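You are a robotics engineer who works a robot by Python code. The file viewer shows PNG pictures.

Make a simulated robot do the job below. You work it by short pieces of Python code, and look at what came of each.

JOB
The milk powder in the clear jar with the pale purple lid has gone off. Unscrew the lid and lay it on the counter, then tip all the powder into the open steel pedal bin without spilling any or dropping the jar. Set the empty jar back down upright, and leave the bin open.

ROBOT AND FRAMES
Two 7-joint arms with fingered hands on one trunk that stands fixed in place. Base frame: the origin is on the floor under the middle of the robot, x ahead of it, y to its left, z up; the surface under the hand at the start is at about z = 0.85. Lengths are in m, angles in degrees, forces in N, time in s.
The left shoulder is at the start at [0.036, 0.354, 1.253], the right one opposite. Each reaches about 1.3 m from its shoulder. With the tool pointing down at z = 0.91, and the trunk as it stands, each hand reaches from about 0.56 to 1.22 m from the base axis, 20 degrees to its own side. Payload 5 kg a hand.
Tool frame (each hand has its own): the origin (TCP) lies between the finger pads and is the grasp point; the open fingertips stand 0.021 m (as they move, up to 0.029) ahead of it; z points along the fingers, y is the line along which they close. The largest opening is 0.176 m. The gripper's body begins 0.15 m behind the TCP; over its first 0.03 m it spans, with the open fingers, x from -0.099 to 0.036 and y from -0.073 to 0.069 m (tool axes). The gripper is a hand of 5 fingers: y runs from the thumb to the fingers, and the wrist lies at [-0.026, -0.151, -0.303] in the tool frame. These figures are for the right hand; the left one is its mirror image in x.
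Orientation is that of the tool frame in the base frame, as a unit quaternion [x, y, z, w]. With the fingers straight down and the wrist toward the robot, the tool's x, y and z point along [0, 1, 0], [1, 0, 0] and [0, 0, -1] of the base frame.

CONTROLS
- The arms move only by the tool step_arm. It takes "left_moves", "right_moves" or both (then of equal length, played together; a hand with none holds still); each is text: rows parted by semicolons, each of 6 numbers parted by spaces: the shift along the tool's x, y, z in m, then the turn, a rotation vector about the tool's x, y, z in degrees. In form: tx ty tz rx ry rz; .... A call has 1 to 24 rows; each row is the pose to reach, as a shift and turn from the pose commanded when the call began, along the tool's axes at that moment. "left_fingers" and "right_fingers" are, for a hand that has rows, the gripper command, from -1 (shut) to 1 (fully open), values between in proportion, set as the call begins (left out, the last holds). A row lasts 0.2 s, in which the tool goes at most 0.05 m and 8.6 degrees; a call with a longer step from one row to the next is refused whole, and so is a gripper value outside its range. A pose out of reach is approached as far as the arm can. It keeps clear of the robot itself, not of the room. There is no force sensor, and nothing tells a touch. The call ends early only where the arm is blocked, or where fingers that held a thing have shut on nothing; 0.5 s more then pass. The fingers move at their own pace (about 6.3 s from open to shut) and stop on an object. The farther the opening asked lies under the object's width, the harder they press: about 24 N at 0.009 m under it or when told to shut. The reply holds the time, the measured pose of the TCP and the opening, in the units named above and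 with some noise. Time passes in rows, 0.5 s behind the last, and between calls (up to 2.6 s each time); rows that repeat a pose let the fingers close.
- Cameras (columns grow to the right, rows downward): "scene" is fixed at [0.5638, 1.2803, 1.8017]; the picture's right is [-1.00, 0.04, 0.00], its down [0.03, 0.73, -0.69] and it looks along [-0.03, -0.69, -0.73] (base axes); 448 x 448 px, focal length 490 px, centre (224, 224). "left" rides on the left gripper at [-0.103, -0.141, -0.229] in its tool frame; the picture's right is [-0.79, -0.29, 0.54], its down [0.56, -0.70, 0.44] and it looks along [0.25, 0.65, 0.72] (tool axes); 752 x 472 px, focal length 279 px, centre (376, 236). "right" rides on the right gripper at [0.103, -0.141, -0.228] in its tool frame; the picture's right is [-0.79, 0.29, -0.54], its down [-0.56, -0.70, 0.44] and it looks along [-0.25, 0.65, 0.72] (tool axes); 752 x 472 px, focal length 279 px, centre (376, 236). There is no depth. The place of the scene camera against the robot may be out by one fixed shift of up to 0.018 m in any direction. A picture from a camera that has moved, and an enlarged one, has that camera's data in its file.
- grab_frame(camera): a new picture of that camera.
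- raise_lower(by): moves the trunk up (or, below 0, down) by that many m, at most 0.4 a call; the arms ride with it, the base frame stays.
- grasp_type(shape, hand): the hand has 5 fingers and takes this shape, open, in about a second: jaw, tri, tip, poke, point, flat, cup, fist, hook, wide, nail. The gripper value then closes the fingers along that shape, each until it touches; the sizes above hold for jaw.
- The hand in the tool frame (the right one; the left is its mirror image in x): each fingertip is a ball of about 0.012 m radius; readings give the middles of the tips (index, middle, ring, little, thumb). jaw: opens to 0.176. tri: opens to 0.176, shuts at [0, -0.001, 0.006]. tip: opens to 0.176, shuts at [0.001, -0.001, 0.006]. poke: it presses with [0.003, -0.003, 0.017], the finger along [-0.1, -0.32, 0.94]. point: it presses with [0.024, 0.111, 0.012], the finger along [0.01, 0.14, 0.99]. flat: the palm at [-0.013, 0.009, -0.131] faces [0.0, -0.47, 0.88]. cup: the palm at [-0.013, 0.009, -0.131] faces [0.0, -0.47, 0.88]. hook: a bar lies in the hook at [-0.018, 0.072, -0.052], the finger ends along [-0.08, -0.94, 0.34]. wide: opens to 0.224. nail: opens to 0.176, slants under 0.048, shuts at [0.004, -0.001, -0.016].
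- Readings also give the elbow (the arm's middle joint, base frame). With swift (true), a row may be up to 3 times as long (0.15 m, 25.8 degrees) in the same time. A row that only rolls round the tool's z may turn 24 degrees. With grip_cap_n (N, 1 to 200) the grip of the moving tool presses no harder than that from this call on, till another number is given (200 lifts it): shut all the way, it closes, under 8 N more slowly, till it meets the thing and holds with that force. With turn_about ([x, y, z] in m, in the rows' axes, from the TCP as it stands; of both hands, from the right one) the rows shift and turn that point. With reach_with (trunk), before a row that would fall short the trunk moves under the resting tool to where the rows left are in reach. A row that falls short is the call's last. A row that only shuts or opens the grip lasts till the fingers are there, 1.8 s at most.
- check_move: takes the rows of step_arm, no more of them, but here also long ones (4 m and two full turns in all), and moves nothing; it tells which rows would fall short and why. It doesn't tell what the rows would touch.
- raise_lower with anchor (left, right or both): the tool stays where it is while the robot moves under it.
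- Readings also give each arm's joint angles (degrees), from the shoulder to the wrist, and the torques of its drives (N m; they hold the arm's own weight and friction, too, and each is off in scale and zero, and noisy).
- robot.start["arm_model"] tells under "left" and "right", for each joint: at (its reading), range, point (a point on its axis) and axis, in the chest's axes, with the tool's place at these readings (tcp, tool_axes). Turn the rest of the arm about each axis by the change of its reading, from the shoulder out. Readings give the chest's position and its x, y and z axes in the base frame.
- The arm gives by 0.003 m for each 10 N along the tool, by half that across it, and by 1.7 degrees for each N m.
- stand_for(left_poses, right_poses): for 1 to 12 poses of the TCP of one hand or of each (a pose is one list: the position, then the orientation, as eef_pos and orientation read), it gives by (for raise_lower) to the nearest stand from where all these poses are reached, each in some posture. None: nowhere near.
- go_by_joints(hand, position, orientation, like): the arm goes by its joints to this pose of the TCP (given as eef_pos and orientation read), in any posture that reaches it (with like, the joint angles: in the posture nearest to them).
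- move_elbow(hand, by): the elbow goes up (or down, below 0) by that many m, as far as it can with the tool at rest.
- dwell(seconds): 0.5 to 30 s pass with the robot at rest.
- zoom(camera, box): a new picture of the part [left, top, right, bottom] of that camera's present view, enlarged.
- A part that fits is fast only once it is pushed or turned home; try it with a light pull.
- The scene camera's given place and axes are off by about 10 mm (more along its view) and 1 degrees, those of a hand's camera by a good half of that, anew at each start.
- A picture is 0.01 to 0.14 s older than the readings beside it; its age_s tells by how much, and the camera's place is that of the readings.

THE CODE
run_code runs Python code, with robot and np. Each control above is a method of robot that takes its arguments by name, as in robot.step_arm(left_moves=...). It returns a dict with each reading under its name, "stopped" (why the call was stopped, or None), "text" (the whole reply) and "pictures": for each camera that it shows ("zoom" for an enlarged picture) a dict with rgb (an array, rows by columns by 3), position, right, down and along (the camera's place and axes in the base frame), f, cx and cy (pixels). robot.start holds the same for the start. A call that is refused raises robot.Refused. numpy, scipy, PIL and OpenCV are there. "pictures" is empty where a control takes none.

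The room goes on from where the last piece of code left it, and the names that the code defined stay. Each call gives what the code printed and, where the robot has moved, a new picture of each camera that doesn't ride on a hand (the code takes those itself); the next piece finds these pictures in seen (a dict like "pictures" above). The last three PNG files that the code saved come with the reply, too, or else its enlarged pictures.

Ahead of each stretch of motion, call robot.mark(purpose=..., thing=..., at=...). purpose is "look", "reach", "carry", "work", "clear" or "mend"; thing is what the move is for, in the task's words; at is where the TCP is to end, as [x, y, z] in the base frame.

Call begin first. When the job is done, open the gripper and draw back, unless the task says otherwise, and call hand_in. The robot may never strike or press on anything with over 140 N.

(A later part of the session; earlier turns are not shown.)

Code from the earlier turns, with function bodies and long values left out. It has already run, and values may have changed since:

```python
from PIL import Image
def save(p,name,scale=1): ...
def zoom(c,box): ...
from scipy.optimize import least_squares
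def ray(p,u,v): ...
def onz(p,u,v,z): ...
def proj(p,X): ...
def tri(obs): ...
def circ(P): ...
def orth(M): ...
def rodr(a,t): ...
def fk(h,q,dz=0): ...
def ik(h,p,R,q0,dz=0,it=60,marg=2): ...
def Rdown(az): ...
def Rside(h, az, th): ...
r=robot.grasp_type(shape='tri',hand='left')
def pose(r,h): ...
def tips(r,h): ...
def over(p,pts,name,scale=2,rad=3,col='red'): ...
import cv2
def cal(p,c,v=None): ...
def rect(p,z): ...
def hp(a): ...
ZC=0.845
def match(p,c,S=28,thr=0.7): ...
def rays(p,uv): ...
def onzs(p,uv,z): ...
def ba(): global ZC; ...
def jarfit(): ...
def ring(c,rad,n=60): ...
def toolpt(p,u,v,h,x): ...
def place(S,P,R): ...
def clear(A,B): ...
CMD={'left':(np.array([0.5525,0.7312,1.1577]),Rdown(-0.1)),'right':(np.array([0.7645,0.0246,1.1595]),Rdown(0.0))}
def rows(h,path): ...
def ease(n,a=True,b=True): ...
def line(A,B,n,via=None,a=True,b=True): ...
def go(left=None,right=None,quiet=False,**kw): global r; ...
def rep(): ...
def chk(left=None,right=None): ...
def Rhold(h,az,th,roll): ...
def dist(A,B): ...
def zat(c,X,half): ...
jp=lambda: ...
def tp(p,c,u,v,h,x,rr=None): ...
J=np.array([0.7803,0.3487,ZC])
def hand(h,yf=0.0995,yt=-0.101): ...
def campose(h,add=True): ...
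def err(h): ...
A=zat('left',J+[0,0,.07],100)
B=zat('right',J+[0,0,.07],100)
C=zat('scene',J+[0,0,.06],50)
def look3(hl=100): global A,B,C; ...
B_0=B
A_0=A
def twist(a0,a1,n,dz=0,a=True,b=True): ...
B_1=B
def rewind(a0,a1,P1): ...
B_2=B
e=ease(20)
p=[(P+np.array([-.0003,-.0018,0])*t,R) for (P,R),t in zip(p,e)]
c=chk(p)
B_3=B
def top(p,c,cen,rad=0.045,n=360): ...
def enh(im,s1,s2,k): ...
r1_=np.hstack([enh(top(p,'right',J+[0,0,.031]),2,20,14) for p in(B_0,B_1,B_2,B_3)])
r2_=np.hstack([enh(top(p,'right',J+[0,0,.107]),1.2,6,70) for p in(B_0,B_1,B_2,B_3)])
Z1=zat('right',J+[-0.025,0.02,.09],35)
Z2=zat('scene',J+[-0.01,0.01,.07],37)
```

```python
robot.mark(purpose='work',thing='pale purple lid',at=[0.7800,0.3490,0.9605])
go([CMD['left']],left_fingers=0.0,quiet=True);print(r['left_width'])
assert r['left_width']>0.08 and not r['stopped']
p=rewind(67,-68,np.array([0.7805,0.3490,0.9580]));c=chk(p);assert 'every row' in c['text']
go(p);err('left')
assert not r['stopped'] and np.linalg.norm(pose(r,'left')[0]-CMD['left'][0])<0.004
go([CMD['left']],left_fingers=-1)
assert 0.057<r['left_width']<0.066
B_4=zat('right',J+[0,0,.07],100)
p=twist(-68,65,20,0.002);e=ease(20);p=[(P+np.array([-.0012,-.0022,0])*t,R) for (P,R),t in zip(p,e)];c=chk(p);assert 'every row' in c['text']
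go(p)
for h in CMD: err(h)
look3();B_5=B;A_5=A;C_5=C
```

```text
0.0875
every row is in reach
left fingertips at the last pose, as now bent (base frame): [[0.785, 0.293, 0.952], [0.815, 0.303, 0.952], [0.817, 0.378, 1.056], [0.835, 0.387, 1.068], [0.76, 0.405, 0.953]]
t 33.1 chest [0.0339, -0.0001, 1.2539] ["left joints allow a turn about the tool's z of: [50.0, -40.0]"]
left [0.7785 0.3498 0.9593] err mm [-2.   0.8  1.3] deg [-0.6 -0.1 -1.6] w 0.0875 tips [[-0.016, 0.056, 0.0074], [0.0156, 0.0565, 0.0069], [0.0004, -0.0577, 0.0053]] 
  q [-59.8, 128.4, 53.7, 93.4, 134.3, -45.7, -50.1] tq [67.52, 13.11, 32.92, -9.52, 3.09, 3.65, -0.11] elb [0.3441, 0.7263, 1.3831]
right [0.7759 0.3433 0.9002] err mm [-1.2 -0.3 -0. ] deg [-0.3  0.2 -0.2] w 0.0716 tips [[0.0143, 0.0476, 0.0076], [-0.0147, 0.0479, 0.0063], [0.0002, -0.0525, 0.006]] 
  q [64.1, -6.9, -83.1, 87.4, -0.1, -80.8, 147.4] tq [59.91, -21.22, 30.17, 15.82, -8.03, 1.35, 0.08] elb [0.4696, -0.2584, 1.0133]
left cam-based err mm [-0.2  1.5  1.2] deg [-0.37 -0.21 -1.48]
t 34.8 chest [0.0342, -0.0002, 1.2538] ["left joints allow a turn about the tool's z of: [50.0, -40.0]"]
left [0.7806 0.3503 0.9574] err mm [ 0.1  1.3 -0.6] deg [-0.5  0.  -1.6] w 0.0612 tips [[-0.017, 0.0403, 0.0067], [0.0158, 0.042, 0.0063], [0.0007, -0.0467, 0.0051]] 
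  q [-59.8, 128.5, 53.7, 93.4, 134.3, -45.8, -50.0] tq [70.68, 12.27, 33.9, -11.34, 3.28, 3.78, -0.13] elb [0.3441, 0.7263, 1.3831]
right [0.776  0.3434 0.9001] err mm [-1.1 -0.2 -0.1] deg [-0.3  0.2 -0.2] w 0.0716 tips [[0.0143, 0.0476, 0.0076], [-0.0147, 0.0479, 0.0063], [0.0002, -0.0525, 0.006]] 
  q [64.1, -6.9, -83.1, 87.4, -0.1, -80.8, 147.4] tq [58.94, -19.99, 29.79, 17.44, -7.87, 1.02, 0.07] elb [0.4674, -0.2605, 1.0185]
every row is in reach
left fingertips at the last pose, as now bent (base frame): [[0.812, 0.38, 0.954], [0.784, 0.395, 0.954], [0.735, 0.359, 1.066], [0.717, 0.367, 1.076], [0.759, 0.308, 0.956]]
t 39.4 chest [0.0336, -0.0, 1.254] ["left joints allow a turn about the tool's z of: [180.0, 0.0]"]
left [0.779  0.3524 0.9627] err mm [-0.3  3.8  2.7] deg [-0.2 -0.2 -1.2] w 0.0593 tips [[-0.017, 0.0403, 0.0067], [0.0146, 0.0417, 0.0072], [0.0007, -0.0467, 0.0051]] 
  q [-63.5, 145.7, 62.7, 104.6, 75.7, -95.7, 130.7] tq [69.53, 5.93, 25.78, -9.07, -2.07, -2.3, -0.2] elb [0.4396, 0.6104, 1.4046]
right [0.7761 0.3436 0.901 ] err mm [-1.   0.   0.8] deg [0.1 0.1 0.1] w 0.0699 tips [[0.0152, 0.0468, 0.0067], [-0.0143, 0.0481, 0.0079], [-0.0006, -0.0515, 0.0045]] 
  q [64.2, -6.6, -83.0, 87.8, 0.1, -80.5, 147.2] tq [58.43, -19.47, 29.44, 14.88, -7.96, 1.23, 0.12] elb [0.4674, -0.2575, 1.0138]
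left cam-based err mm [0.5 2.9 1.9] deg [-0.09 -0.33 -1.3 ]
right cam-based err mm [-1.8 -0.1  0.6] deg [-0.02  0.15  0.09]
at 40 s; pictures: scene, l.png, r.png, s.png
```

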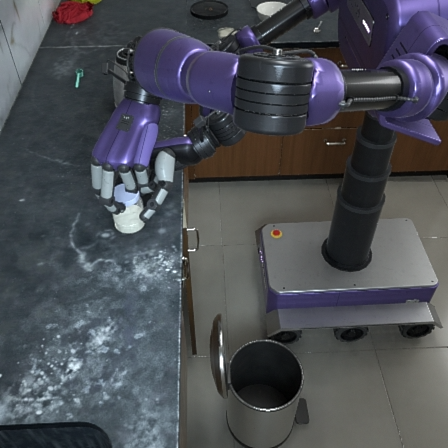

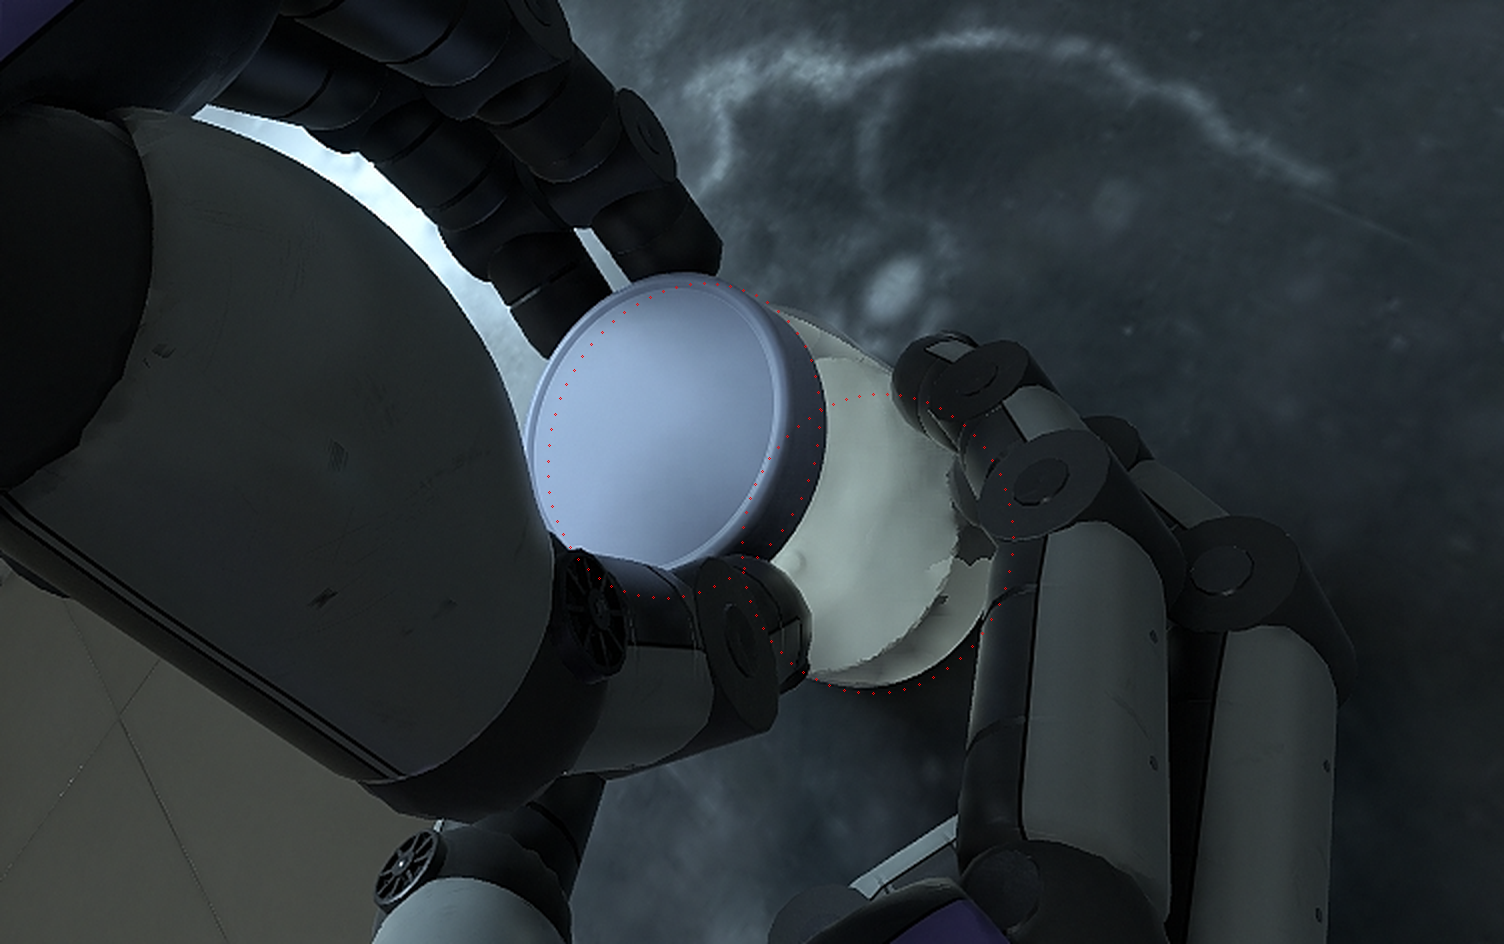

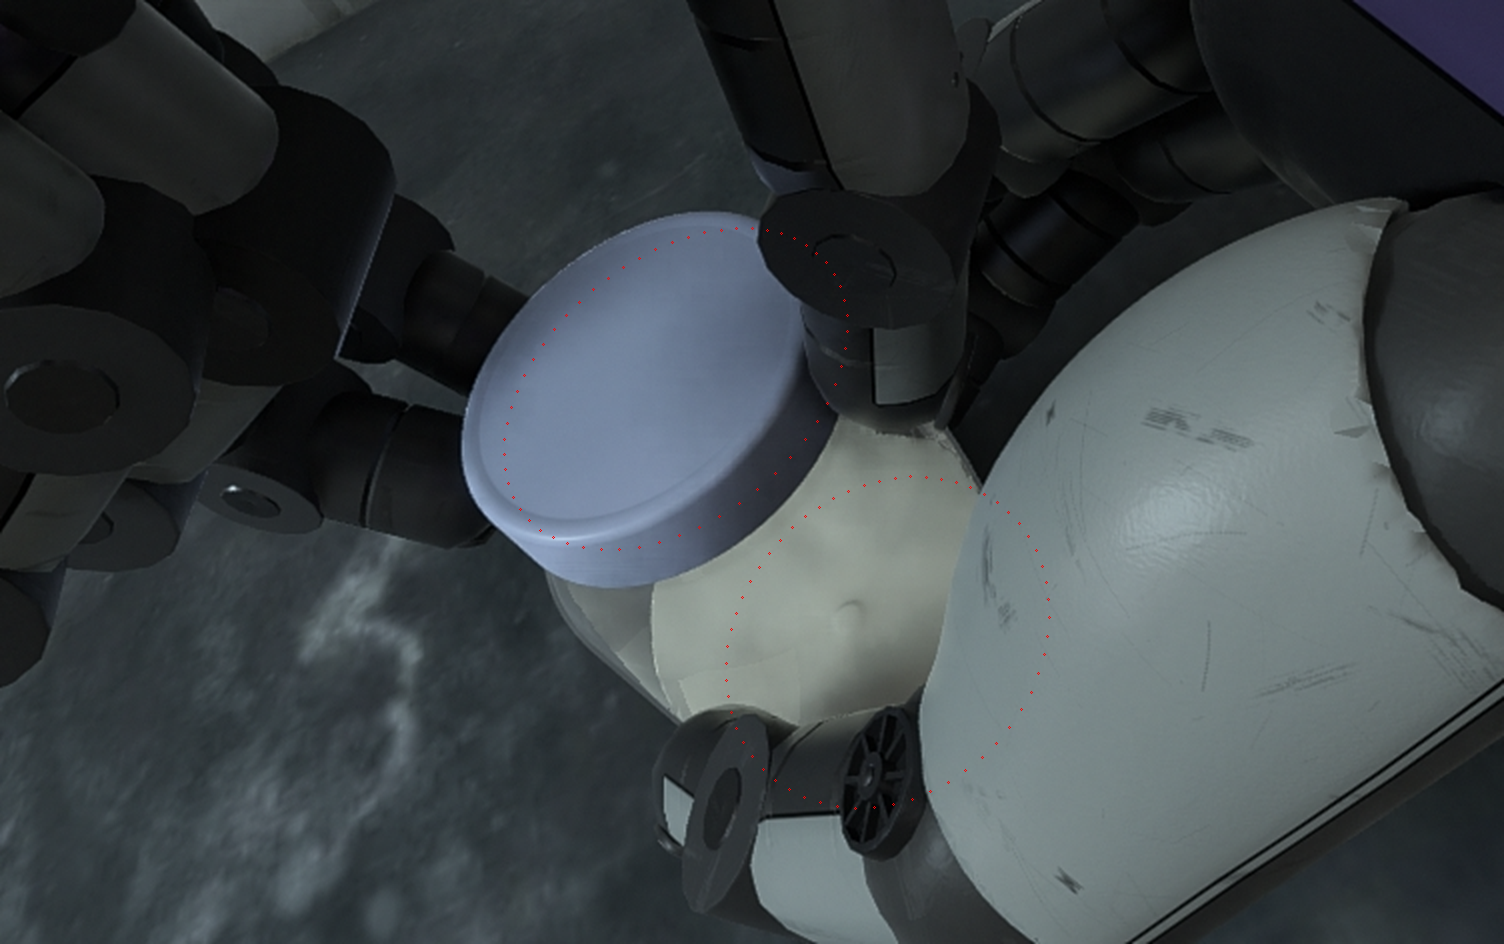

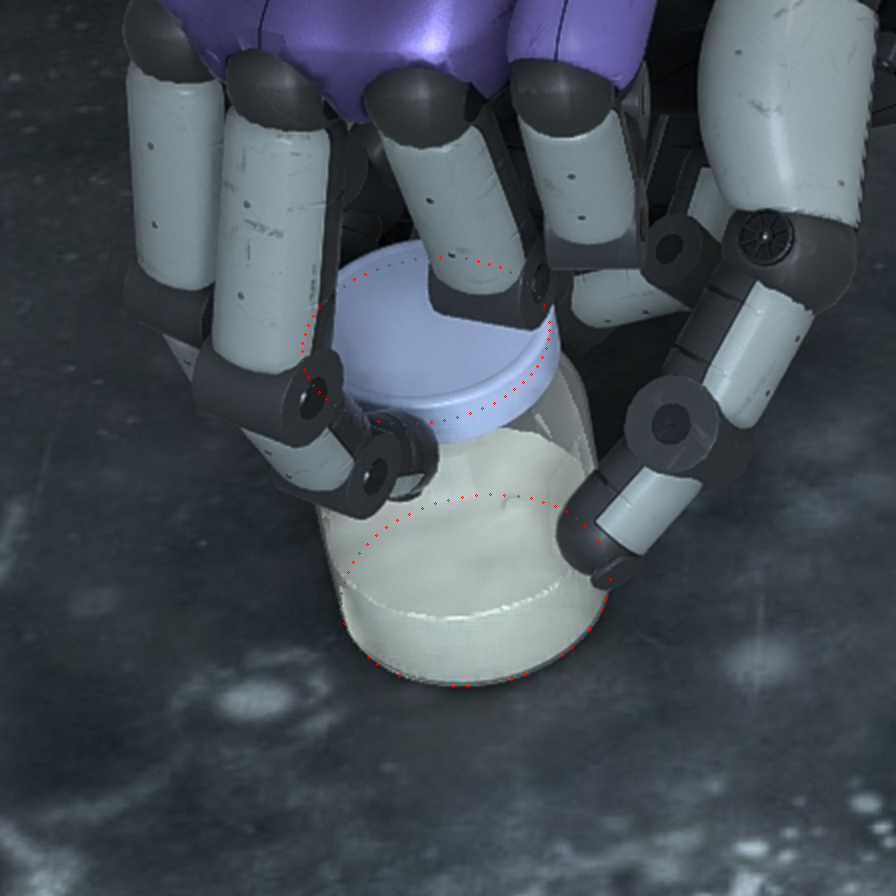

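```python
P,R=campose('left');CMD['left']=(np.array([0.7793,0.3505,0.9615]),R)
p=line(CMD['left'],(CMD['left'][0]+[0,0,.007],CMD['left'][1]),3)
robot.mark(purpose='carry',thing='pale purple lid',at=list(map(float,p[-1][0])))
go(p);look3()
```

```text
t 40.5 chest [0.034, -0.0, 1.2539] ["left joints allow a turn about the tool's z of: [180.0, 0.0]"]
left [0.7795 0.3521 0.9654] err mm [ 0.2  1.6 -3.1] deg [ 0.   0.1 -0. ] w 0.0594 tips [[-0.0144, 0.0409, 0.0073], [0.0146, 0.0417, 0.0072], [0.0007, -0.0467, 0.0051]] 
  q [-63.2, 145.7, 62.7, 104.6, 75.9, -95.7, 130.4] tq [75.62, 5.32, 29.8, -10.77, -3.3, -2.88, 0.1] elb [0.4387, 0.6078, 1.4041]
right [0.7761 0.3436 0.902 ] err mm [-1.   0.   1.8] deg [-0.1  0.   0.2] w 0.0699 tips [[0.0152, 0.0468, 0.0067], [-0.0143, 0.0481, 0.0079], [-0.0006, -0.0515, 0.0045]] 
  q [64.2, -6.7, -83.0, 87.8, 0.0, -80.7, 147.2] tq [55.65, -18.28, 28.95, 14.9, -6.62, 0.98, -0.12] elb [0.465, -0.2589, 1.0115]
at 41 s; pictures: scene, l.png, r.png, s.png
```

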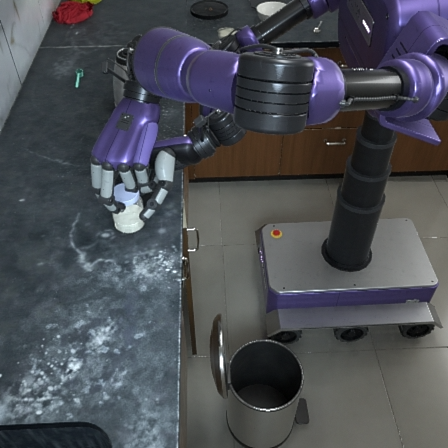

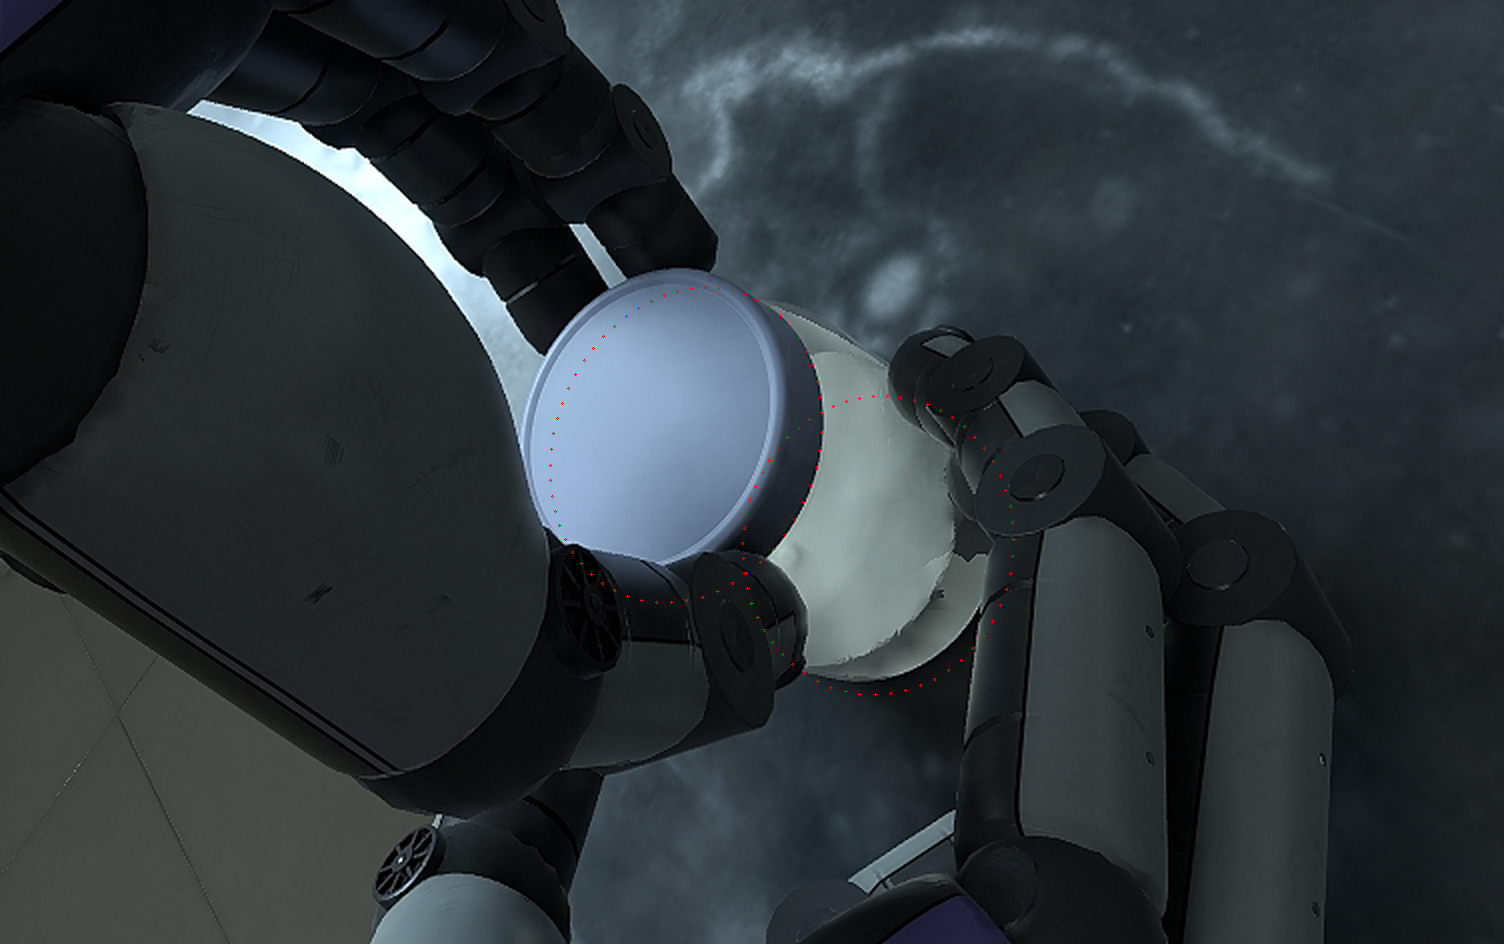

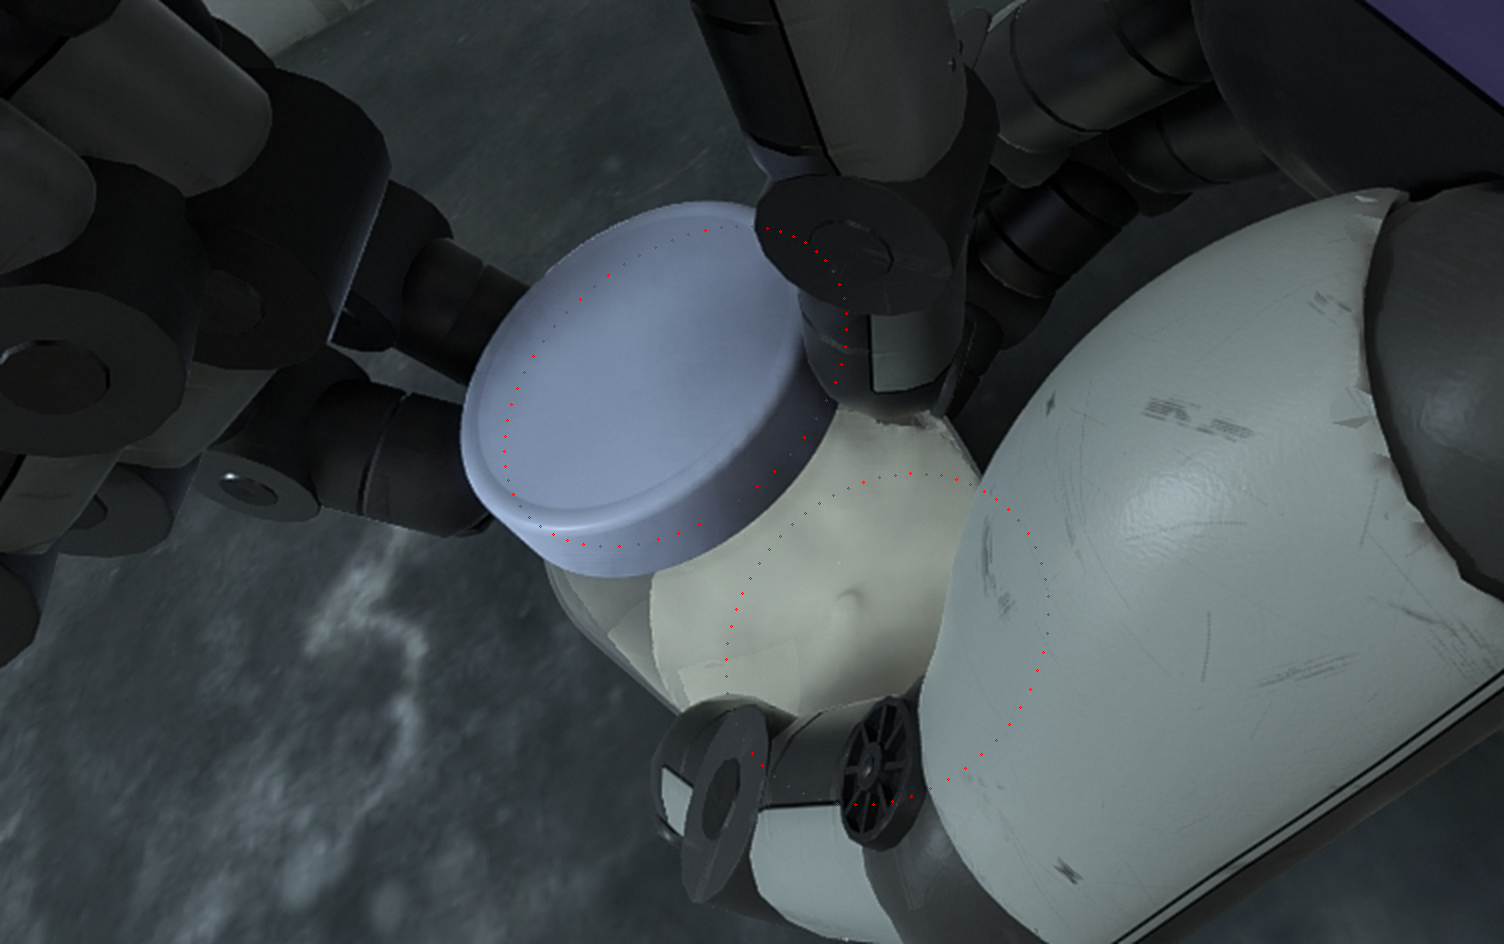

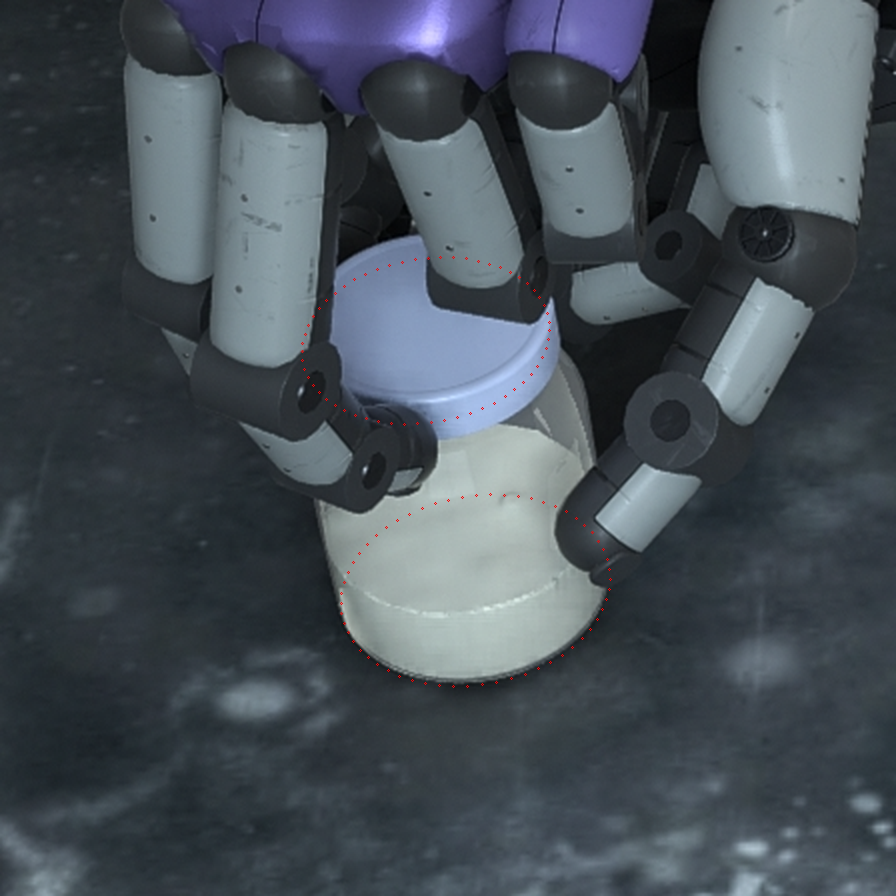

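```python
robot.mark(purpose='work',thing='pale purple lid',at=[0.7800,0.3500,0.966])
go(line(CMD['left'],(CMD['left'][0]+[0,0,-.007],CMD['left'][1]),2),quiet=True)
go([CMD['left']],left_fingers=0.0);err('left')
assert r['left_width']>0.08 and not r['stopped']
look3();B_6=B
```

```text
t 43.2 chest [0.0338, -0.0, 1.2539] ["left joints allow a turn about the tool's z of: [180.0, 0.0]"]
left [0.779  0.351  0.9612] err mm [-0.3  0.5 -0.3] deg [-0.1  0.4 -0. ] w 0.0884 tips [[-0.0146, 0.0573, 0.0069], [0.0153, 0.0555, 0.0072], [-0.0003, -0.0589, 0.0058]] 
  q [-63.6, 145.7, 62.8, 104.5, 75.8, -95.6, 130.5] tq [71.55, 4.13, 27.81, -8.54, -3.47, -2.53, -0.17] elb [0.4395, 0.6065, 1.4026]
right [0.7768 0.3431 0.9018] err mm [-0.3 -0.5  1.6] deg [-0.1  0.1 -0.1] w 0.0703 tips [[0.0152, 0.0468, 0.0067], [-0.0143, 0.0481, 0.0079], [-0.0006, -0.0515, 0.0045]] 
  q [64.2, -6.9, -83.0, 87.5, 0.1, -80.8, 147.3] tq [58.75, -20.97, 29.64, 17.16, -7.95, 1.6, 0.08] elb [0.4635, -0.2564, 1.0137]
left cam-based err mm [-0.2  0.7 -0.7] deg [-0.12  0.31  0.03]
at 43 s; pictures: scene, l.png, r.png, s.png
```

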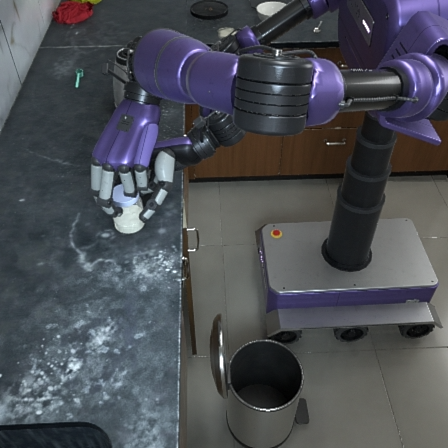

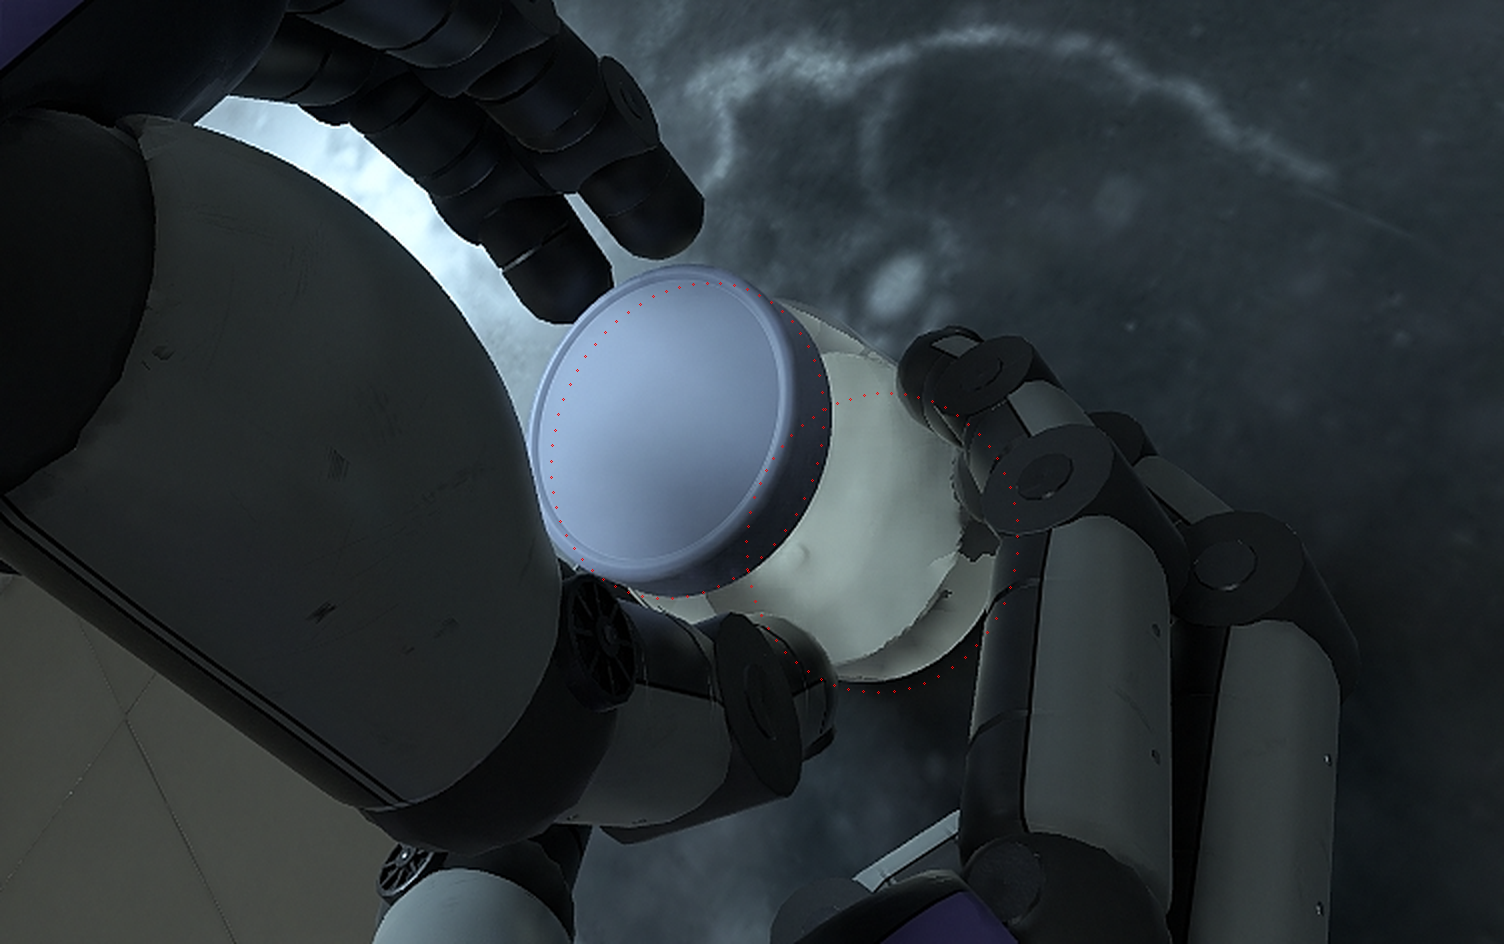

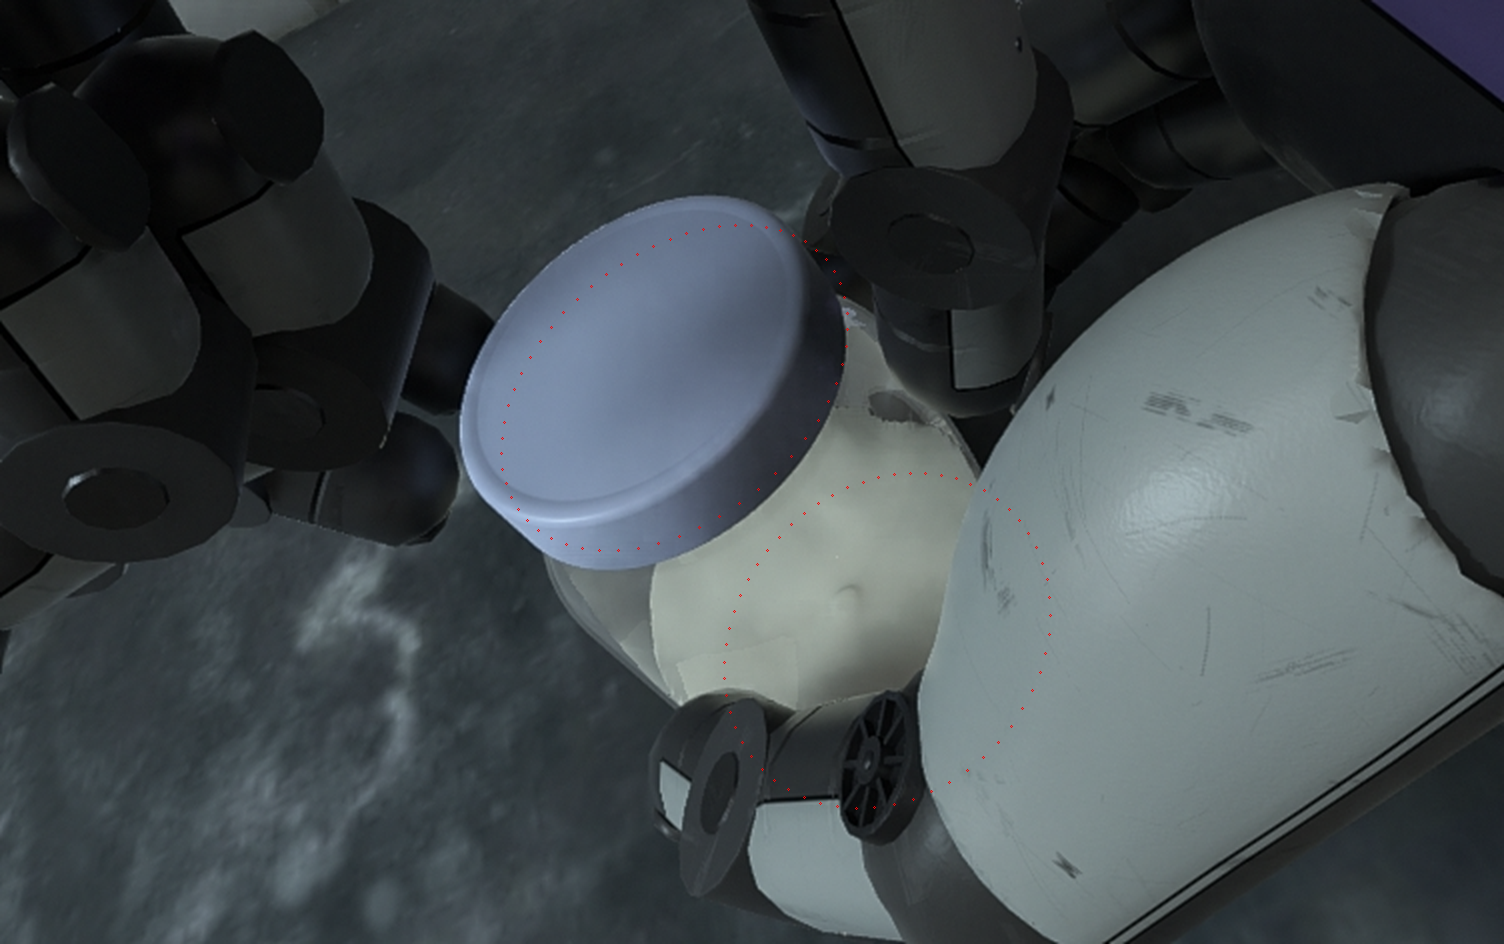

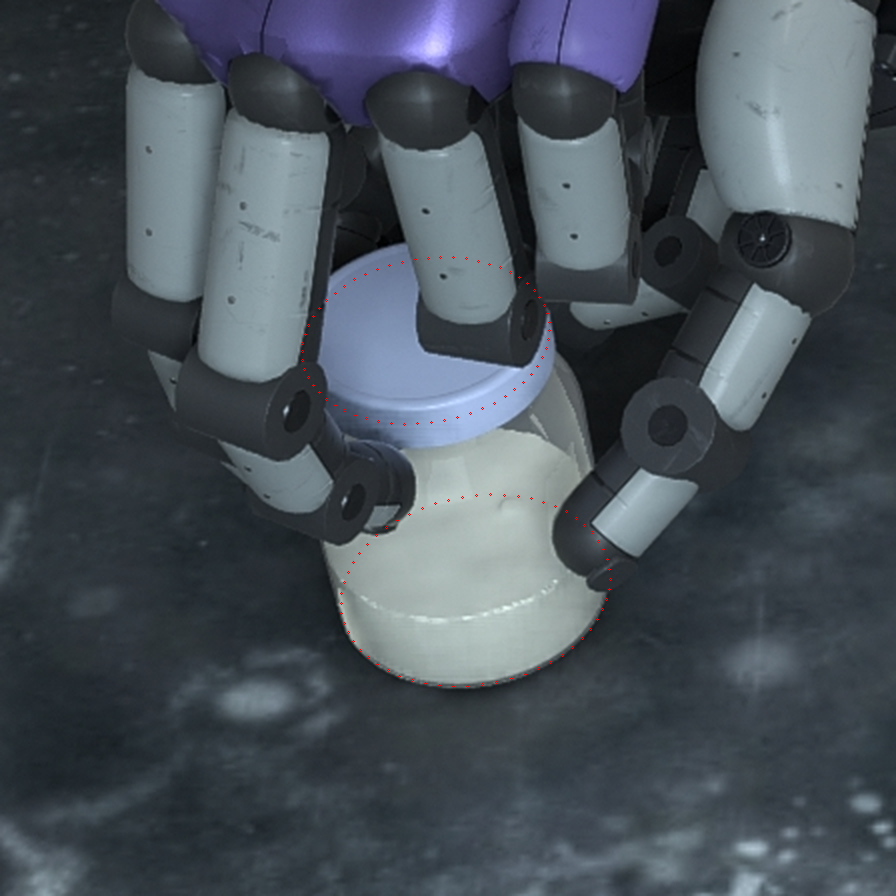

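```python
def fitlid(obs,x0):
    def res(x):
        n=np.array([x[3],x[4],1]);n/=np.linalg.norm(n);o=[]
        for p,c,dz,rad,uv in obs:
            pc=cal(p,c);d=rays(pc,np.array(uv)/2.);cen=x[:3]+dz*n;t=((cen-pc['position'])@n)/(d@n)
            o+=list(np.linalg.norm(pc['position']+d*t[:,None]-cen,axis=1)-rad)
        return np.array(o)*1000
    so=least_squares(res,np.r_[x0,0,0]);print(so.x[:3],np.degrees(so.x[3:]).round(1),np.abs(so.fun).max().round(2));return so.x
fitlid([(A,'left',-.0012,.0352,[(530,430),(552,360),(600,298),(680,264),(735,272)]),(A,'left',-.016,.0353,[(831,410),(815,490),(770,557),(700,594)]),
(B,'right',-.0012,.0352,[(459,425),(480,345),(540,272),(620,216),(710,195),(760,206)]),(B,'right',-.016,.0353,[(845,350),(820,430),(760,500),(690,548),(610,569)]),
(C,'scene',-.0012,.0352,[(335,272),(365,253),(400,243)]),(C,'scene',-.016,.0353,[(555,350),(535,398),(490,430),(430,447),(375,446)])],J+[0,0,.11])
fitlid([(A_0,'left',-.0012,.0352,[(549,460),(572,385),(620,325),(705,291),(760,302)]),(A_0,'left',-.016,.0353,[(854,440),(838,520),(800,575)]),
(B_0,'right',-.0012,.0352,[(484,445),(505,368),(560,300),(640,246),(720,225),(780,238)]),(B_0,'right',-.016,.0353,[(866,375),(842,455),(785,522),(710,575),(635,595)])],J+[0,0,.11])
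```

```text
[0.7814 0.3516 0.9656] [-1.1  1. ] 2.23
[0.7789 0.3514 0.9603] [ 1.5 -0.2] 1.26
at 43 s; pictures: none, as the robot has not moved
```

```python
def rewind(a0,a1,P1):
    P0=CMD['left'][0];st=np.array([6,13,19,21,21,20,16,10,6,2.]);st*=abs(a1-a0)/st.sum();cs_=np.cumsum(st)
    return [((P0+(P1-P0)*(0.5 if i<8 else 1)),Rdown(a0-c)) for i,c in enumerate(cs_)]
p=rewind(64,-68,np.array([0.7808,0.3495,0.9608]));c=chk(p);assert 'every row' in c['text']
go(p);err('left')
assert not r['stopped'] and np.linalg.norm(pose(r,'left')[0]-CMD['left'][0])<0.004
go([CMD['left']],left_fingers=-1)
assert 0.057<r['left_width']<0.066
B_7=zat('right',J+[0,0,.07],100)
p=twist(-68,65,20,0.0052);e=ease(20);p=[(P+np.array([-.0008,-.0015,0])*t,R) for (P,R),t in zip(p,e)];c=chk(p);assert 'every row' in c['text']
go(p)
for h in CMD: err(h)
look3();B_8=B;A_8=A;C_8=C
```

```text
every row is in reach
left fingertips at the last pose, as now bent (base frame): [[0.788, 0.291, 0.953], [0.816, 0.303, 0.953], [0.817, 0.377, 1.058], [0.836, 0.386, 1.07], [0.759, 0.403, 0.954]]
t 46.4 chest [0.035, -0.0004, 1.2536] ["left joints allow a turn about the tool's z of: [50.0, -40.0]"]
left [0.7806 0.3503 0.9607] err mm [-0.2  0.8 -0.1] deg [-0.   0.2 -0.1] w 0.0884 tips [[-0.0152, 0.057, 0.0078], [0.0153, 0.0555, 0.0072], [-0.0003, -0.0589, 0.0058]] 
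  q [-59.2, 128.7, 53.1, 93.7, 133.6, -45.2, -47.9] tq [68.32, 11.01, 34.4, -8.97, 3.13, 3.68, -0.11] elb [0.3451, 0.724, 1.3888]
right [0.7769 0.3434 0.9018] err mm [-0.2 -0.2  1.6] deg [-0.1  0.1 -0.1] w 0.0703 tips [[0.0152, 0.0468, 0.0067], [-0.0143, 0.0481, 0.0079], [-0.0006, -0.0515, 0.0045]] 
  q [64.1, -6.9, -83.1, 87.4, -0.1, -80.7, 147.4] tq [59.22, -20.84, 30.4, 17.77, -7.76, 1.36, 0.15] elb [0.4635, -0.2564, 1.0137]
left cam-based err mm [ 0.1  0.6 -1.3] deg [-0.04  0.14 -0.03]
t 48.2 chest [0.0353, -0.0004, 1.2536] ["left joints allow a turn about the tool's z of: [50.0, -40.0]"]
left [0.7807 0.3501 0.9603] err mm [-0.1  0.6 -0.5] deg [-0.2  0.2  0.1] w 0.0611 tips [[-0.0156, 0.0406, 0.0062], [0.0143, 0.0415, 0.0073], [-0.0009, -0.0475, 0.0055]] 
  q [-59.1, 128.7, 53.0, 93.8, 133.5, -45.1, -47.7] tq [70.15, 11.64, 34.35, -9.92, 3.08, 4.02, -0.17] elb [0.3451, 0.724, 1.3888]
right [0.7771 0.3433 0.9017] err mm [-0.  -0.3  1.5] deg [-0.1  0.1 -0.1] w 0.0703 tips [[0.0152, 0.0468, 0.0067], [-0.0143, 0.0481, 0.0079], [-0.0006, -0.0516, 0.005]] 
  q [64.1, -6.9, -83.0, 87.4, 0.0, -80.8, 147.4] tq [58.11, -21.75, 29.97, 17.81, -7.85, 1.47, 0.0] elb [0.4635, -0.2564, 1.0137]
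every row is in reach
left fingertips at the last pose, as now bent (base frame): [[0.811, 0.38, 0.958], [0.784, 0.393, 0.958], [0.737, 0.357, 1.073], [0.719, 0.366, 1.083], [0.76, 0.306, 0.961]]
t 53.4 chest [0.0337, 0.0004, 1.2538] ["left joints allow a turn about the tool's z of: [180.0, 0.0]"]
left [0.7793 0.35   0.9658] err mm [-0.7  0.2 -0.2] deg [-0.2  0.2 -0.1] w 0.0597 tips [[-0.0145, 0.0381, 0.007], [0.0143, 0.0415, 0.0073], [-0.0009, -0.0475, 0.0055]] 
  q [-64.7, 145.8, 64.8, 103.5, 75.9, -97.8, 130.6] tq [70.32, 6.28, 25.58, -9.0, -2.75, -2.23, -0.24] elb [0.4423, 0.6109, 1.397]
right [0.7766 0.3432 0.9018] err mm [-0.5 -0.4  1.6] deg [-0.2  0.  -0.2] w 0.0699 tips [[0.015, 0.0474, 0.008], [-0.0143, 0.0481, 0.0079], [-0.0021, -0.0517, 0.0048]] 
  q [64.2, -6.9, -83.0, 87.5, 0.0, -80.9, 147.3] tq [59.37, -20.71, 29.79, 17.42, -8.09, 1.55, 0.12] elb [0.4635, -0.2564, 1.0137]
left cam-based err mm [1.1 0.4 0.6] deg [-0.14  0.15  0.03]
right cam-based err mm [ 0.7 -0.9  0.7] deg [-0.17 -0.01 -0.24]
at 53 s; pictures: scene, l.png, r.png, s.png
```

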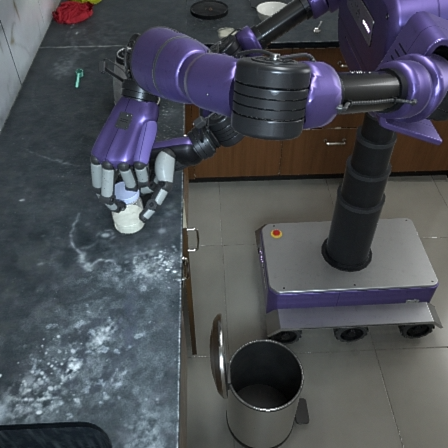

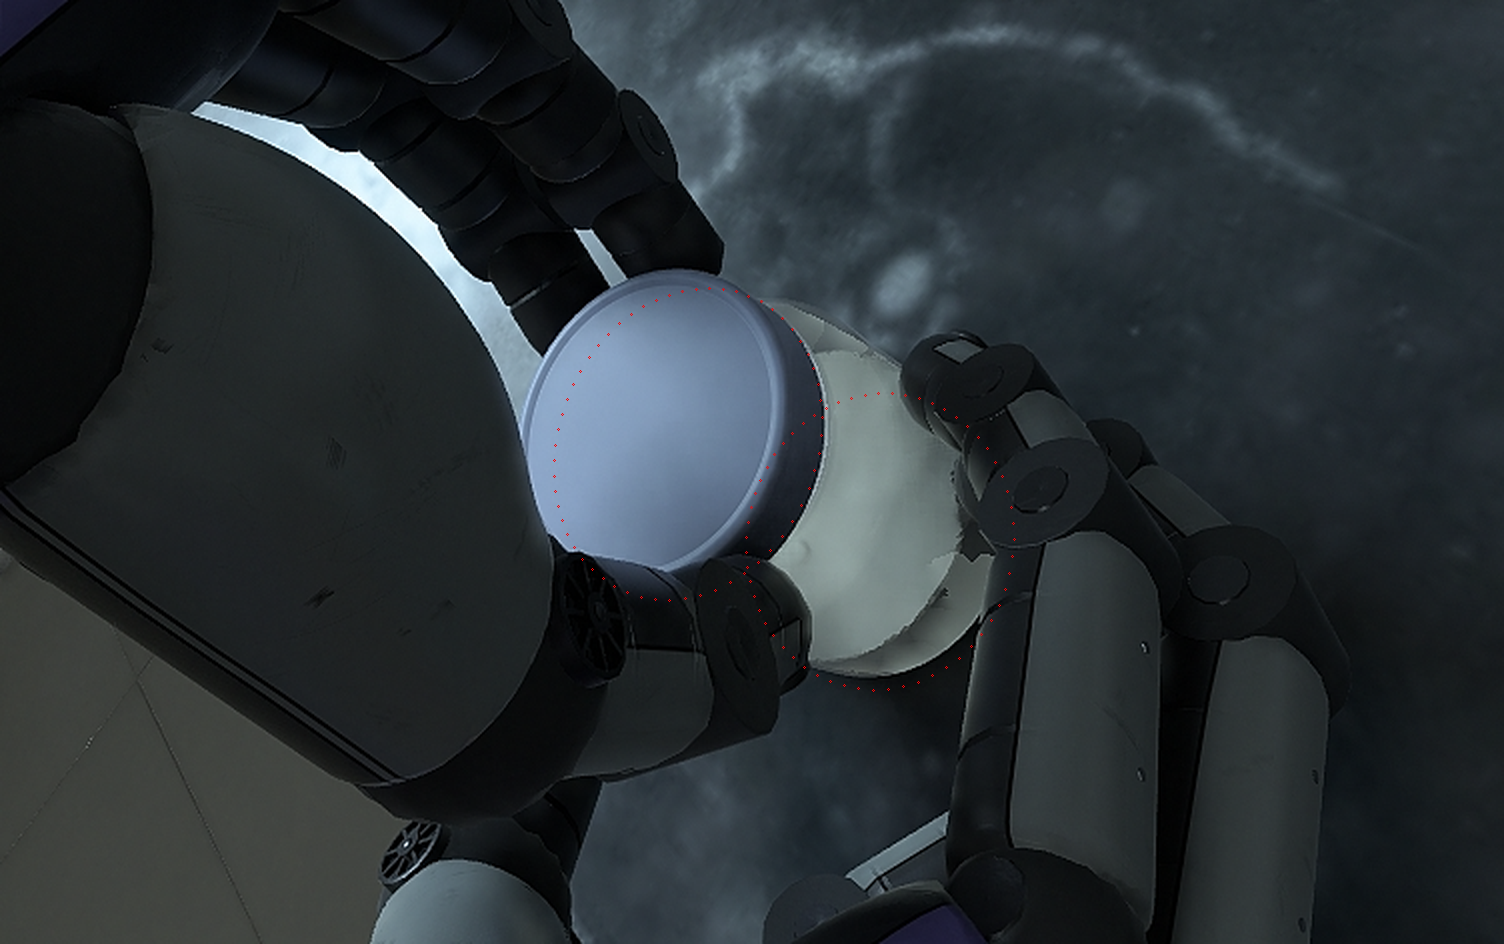

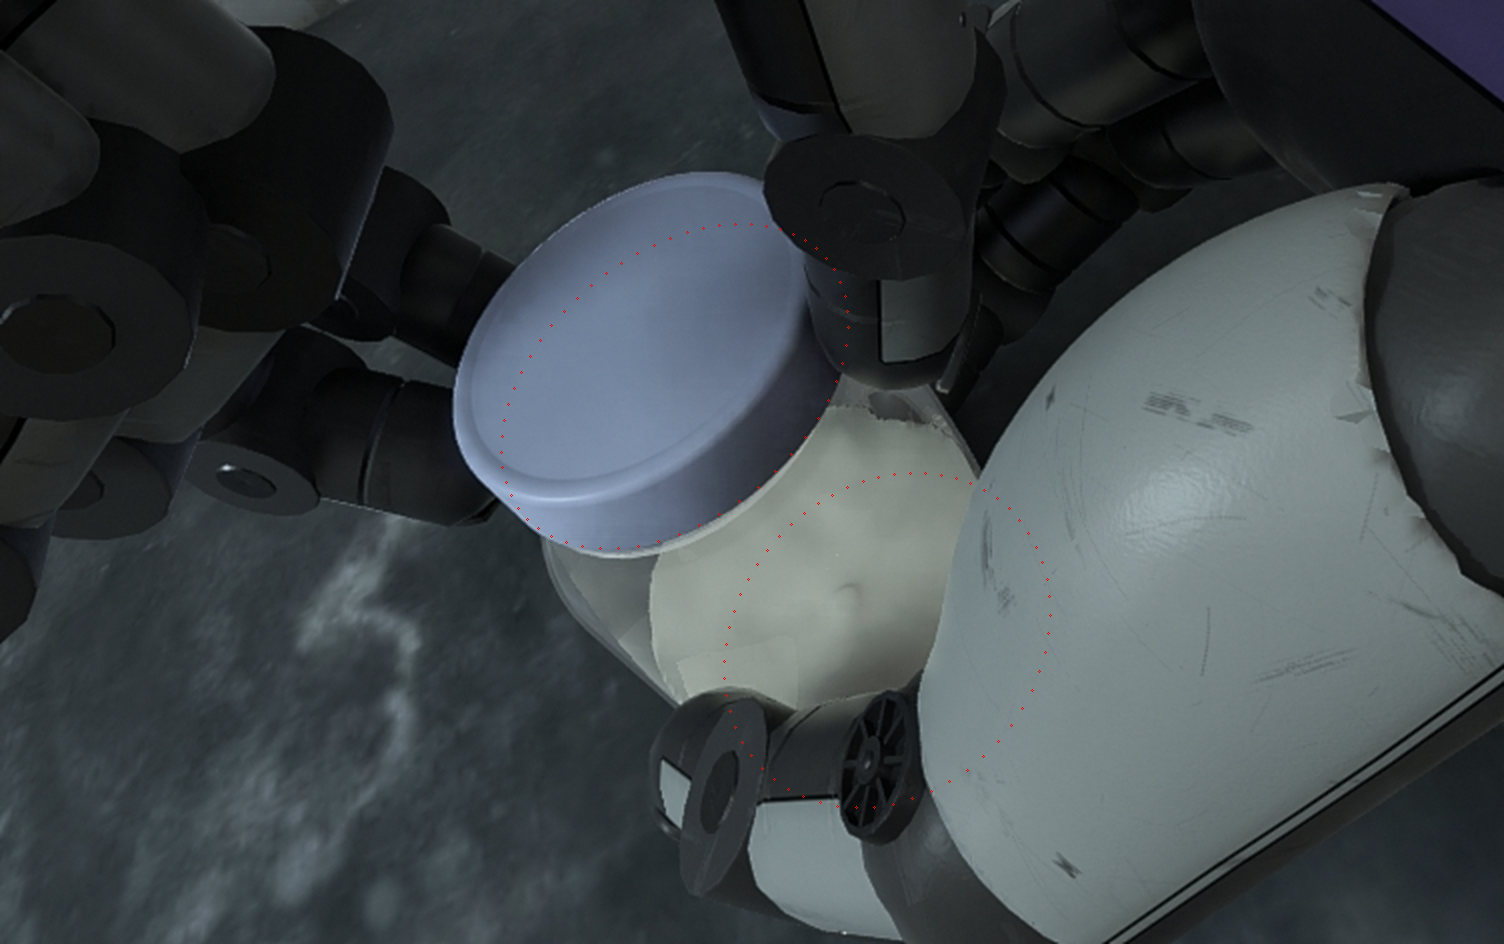

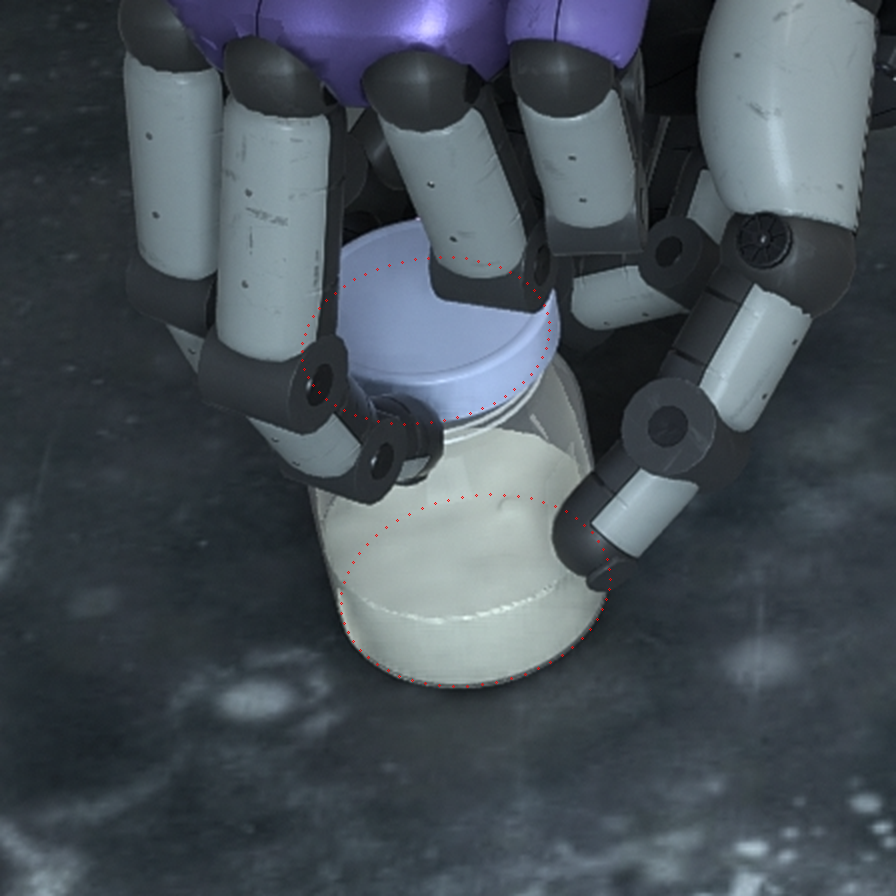

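```python
LID=np.array([0.74,0.62,ZC])
robot.mark(purpose='carry',thing='pale purple lid',at=[0.74,0.62,float(ZC+.022)])
p=line(CMD['left'],(CMD['left'][0]+[0,0,.03],CMD['left'][1]),5,b=False)
go(p);look3()
```

```text
t 55.0 chest [0.0338, 0.0004, 1.2537] ["left joints allow a turn about the tool's z of: [180.0, 0.0]"]
left [0.78   0.3497 0.9958] err mm [-0.  -0.1 -0.2] deg [-0.1  0.2 -0.1] w 0.0597 tips [[-0.0145, 0.0381, 0.007], [0.0143, 0.0415, 0.0073], [-0.0009, -0.0475, 0.0055]] 
  q [-63.3, 145.5, 66.3, 103.1, 77.2, -99.5, 129.0] tq [71.5, 4.81, 25.9, -10.33, -3.22, -2.59, -0.3] elb [0.4376, 0.6079, 1.4074]
right [0.7769 0.3433 0.9017] err mm [-0.2 -0.3  1.5] deg [-0.2  0.  -0.2] w 0.0699 tips [[0.015, 0.0474, 0.008], [-0.0143, 0.0481, 0.0079], [-0.0021, -0.0517, 0.0048]] 
  q [64.2, -6.9, -83.0, 87.5, 0.0, -80.9, 147.3] tq [59.09, -21.13, 30.66, 17.38, -7.78, 1.32, -0.03] elb [0.4635, -0.2564, 1.0137]
at 55 s; pictures: scene, l.png, r.png, s.png
```

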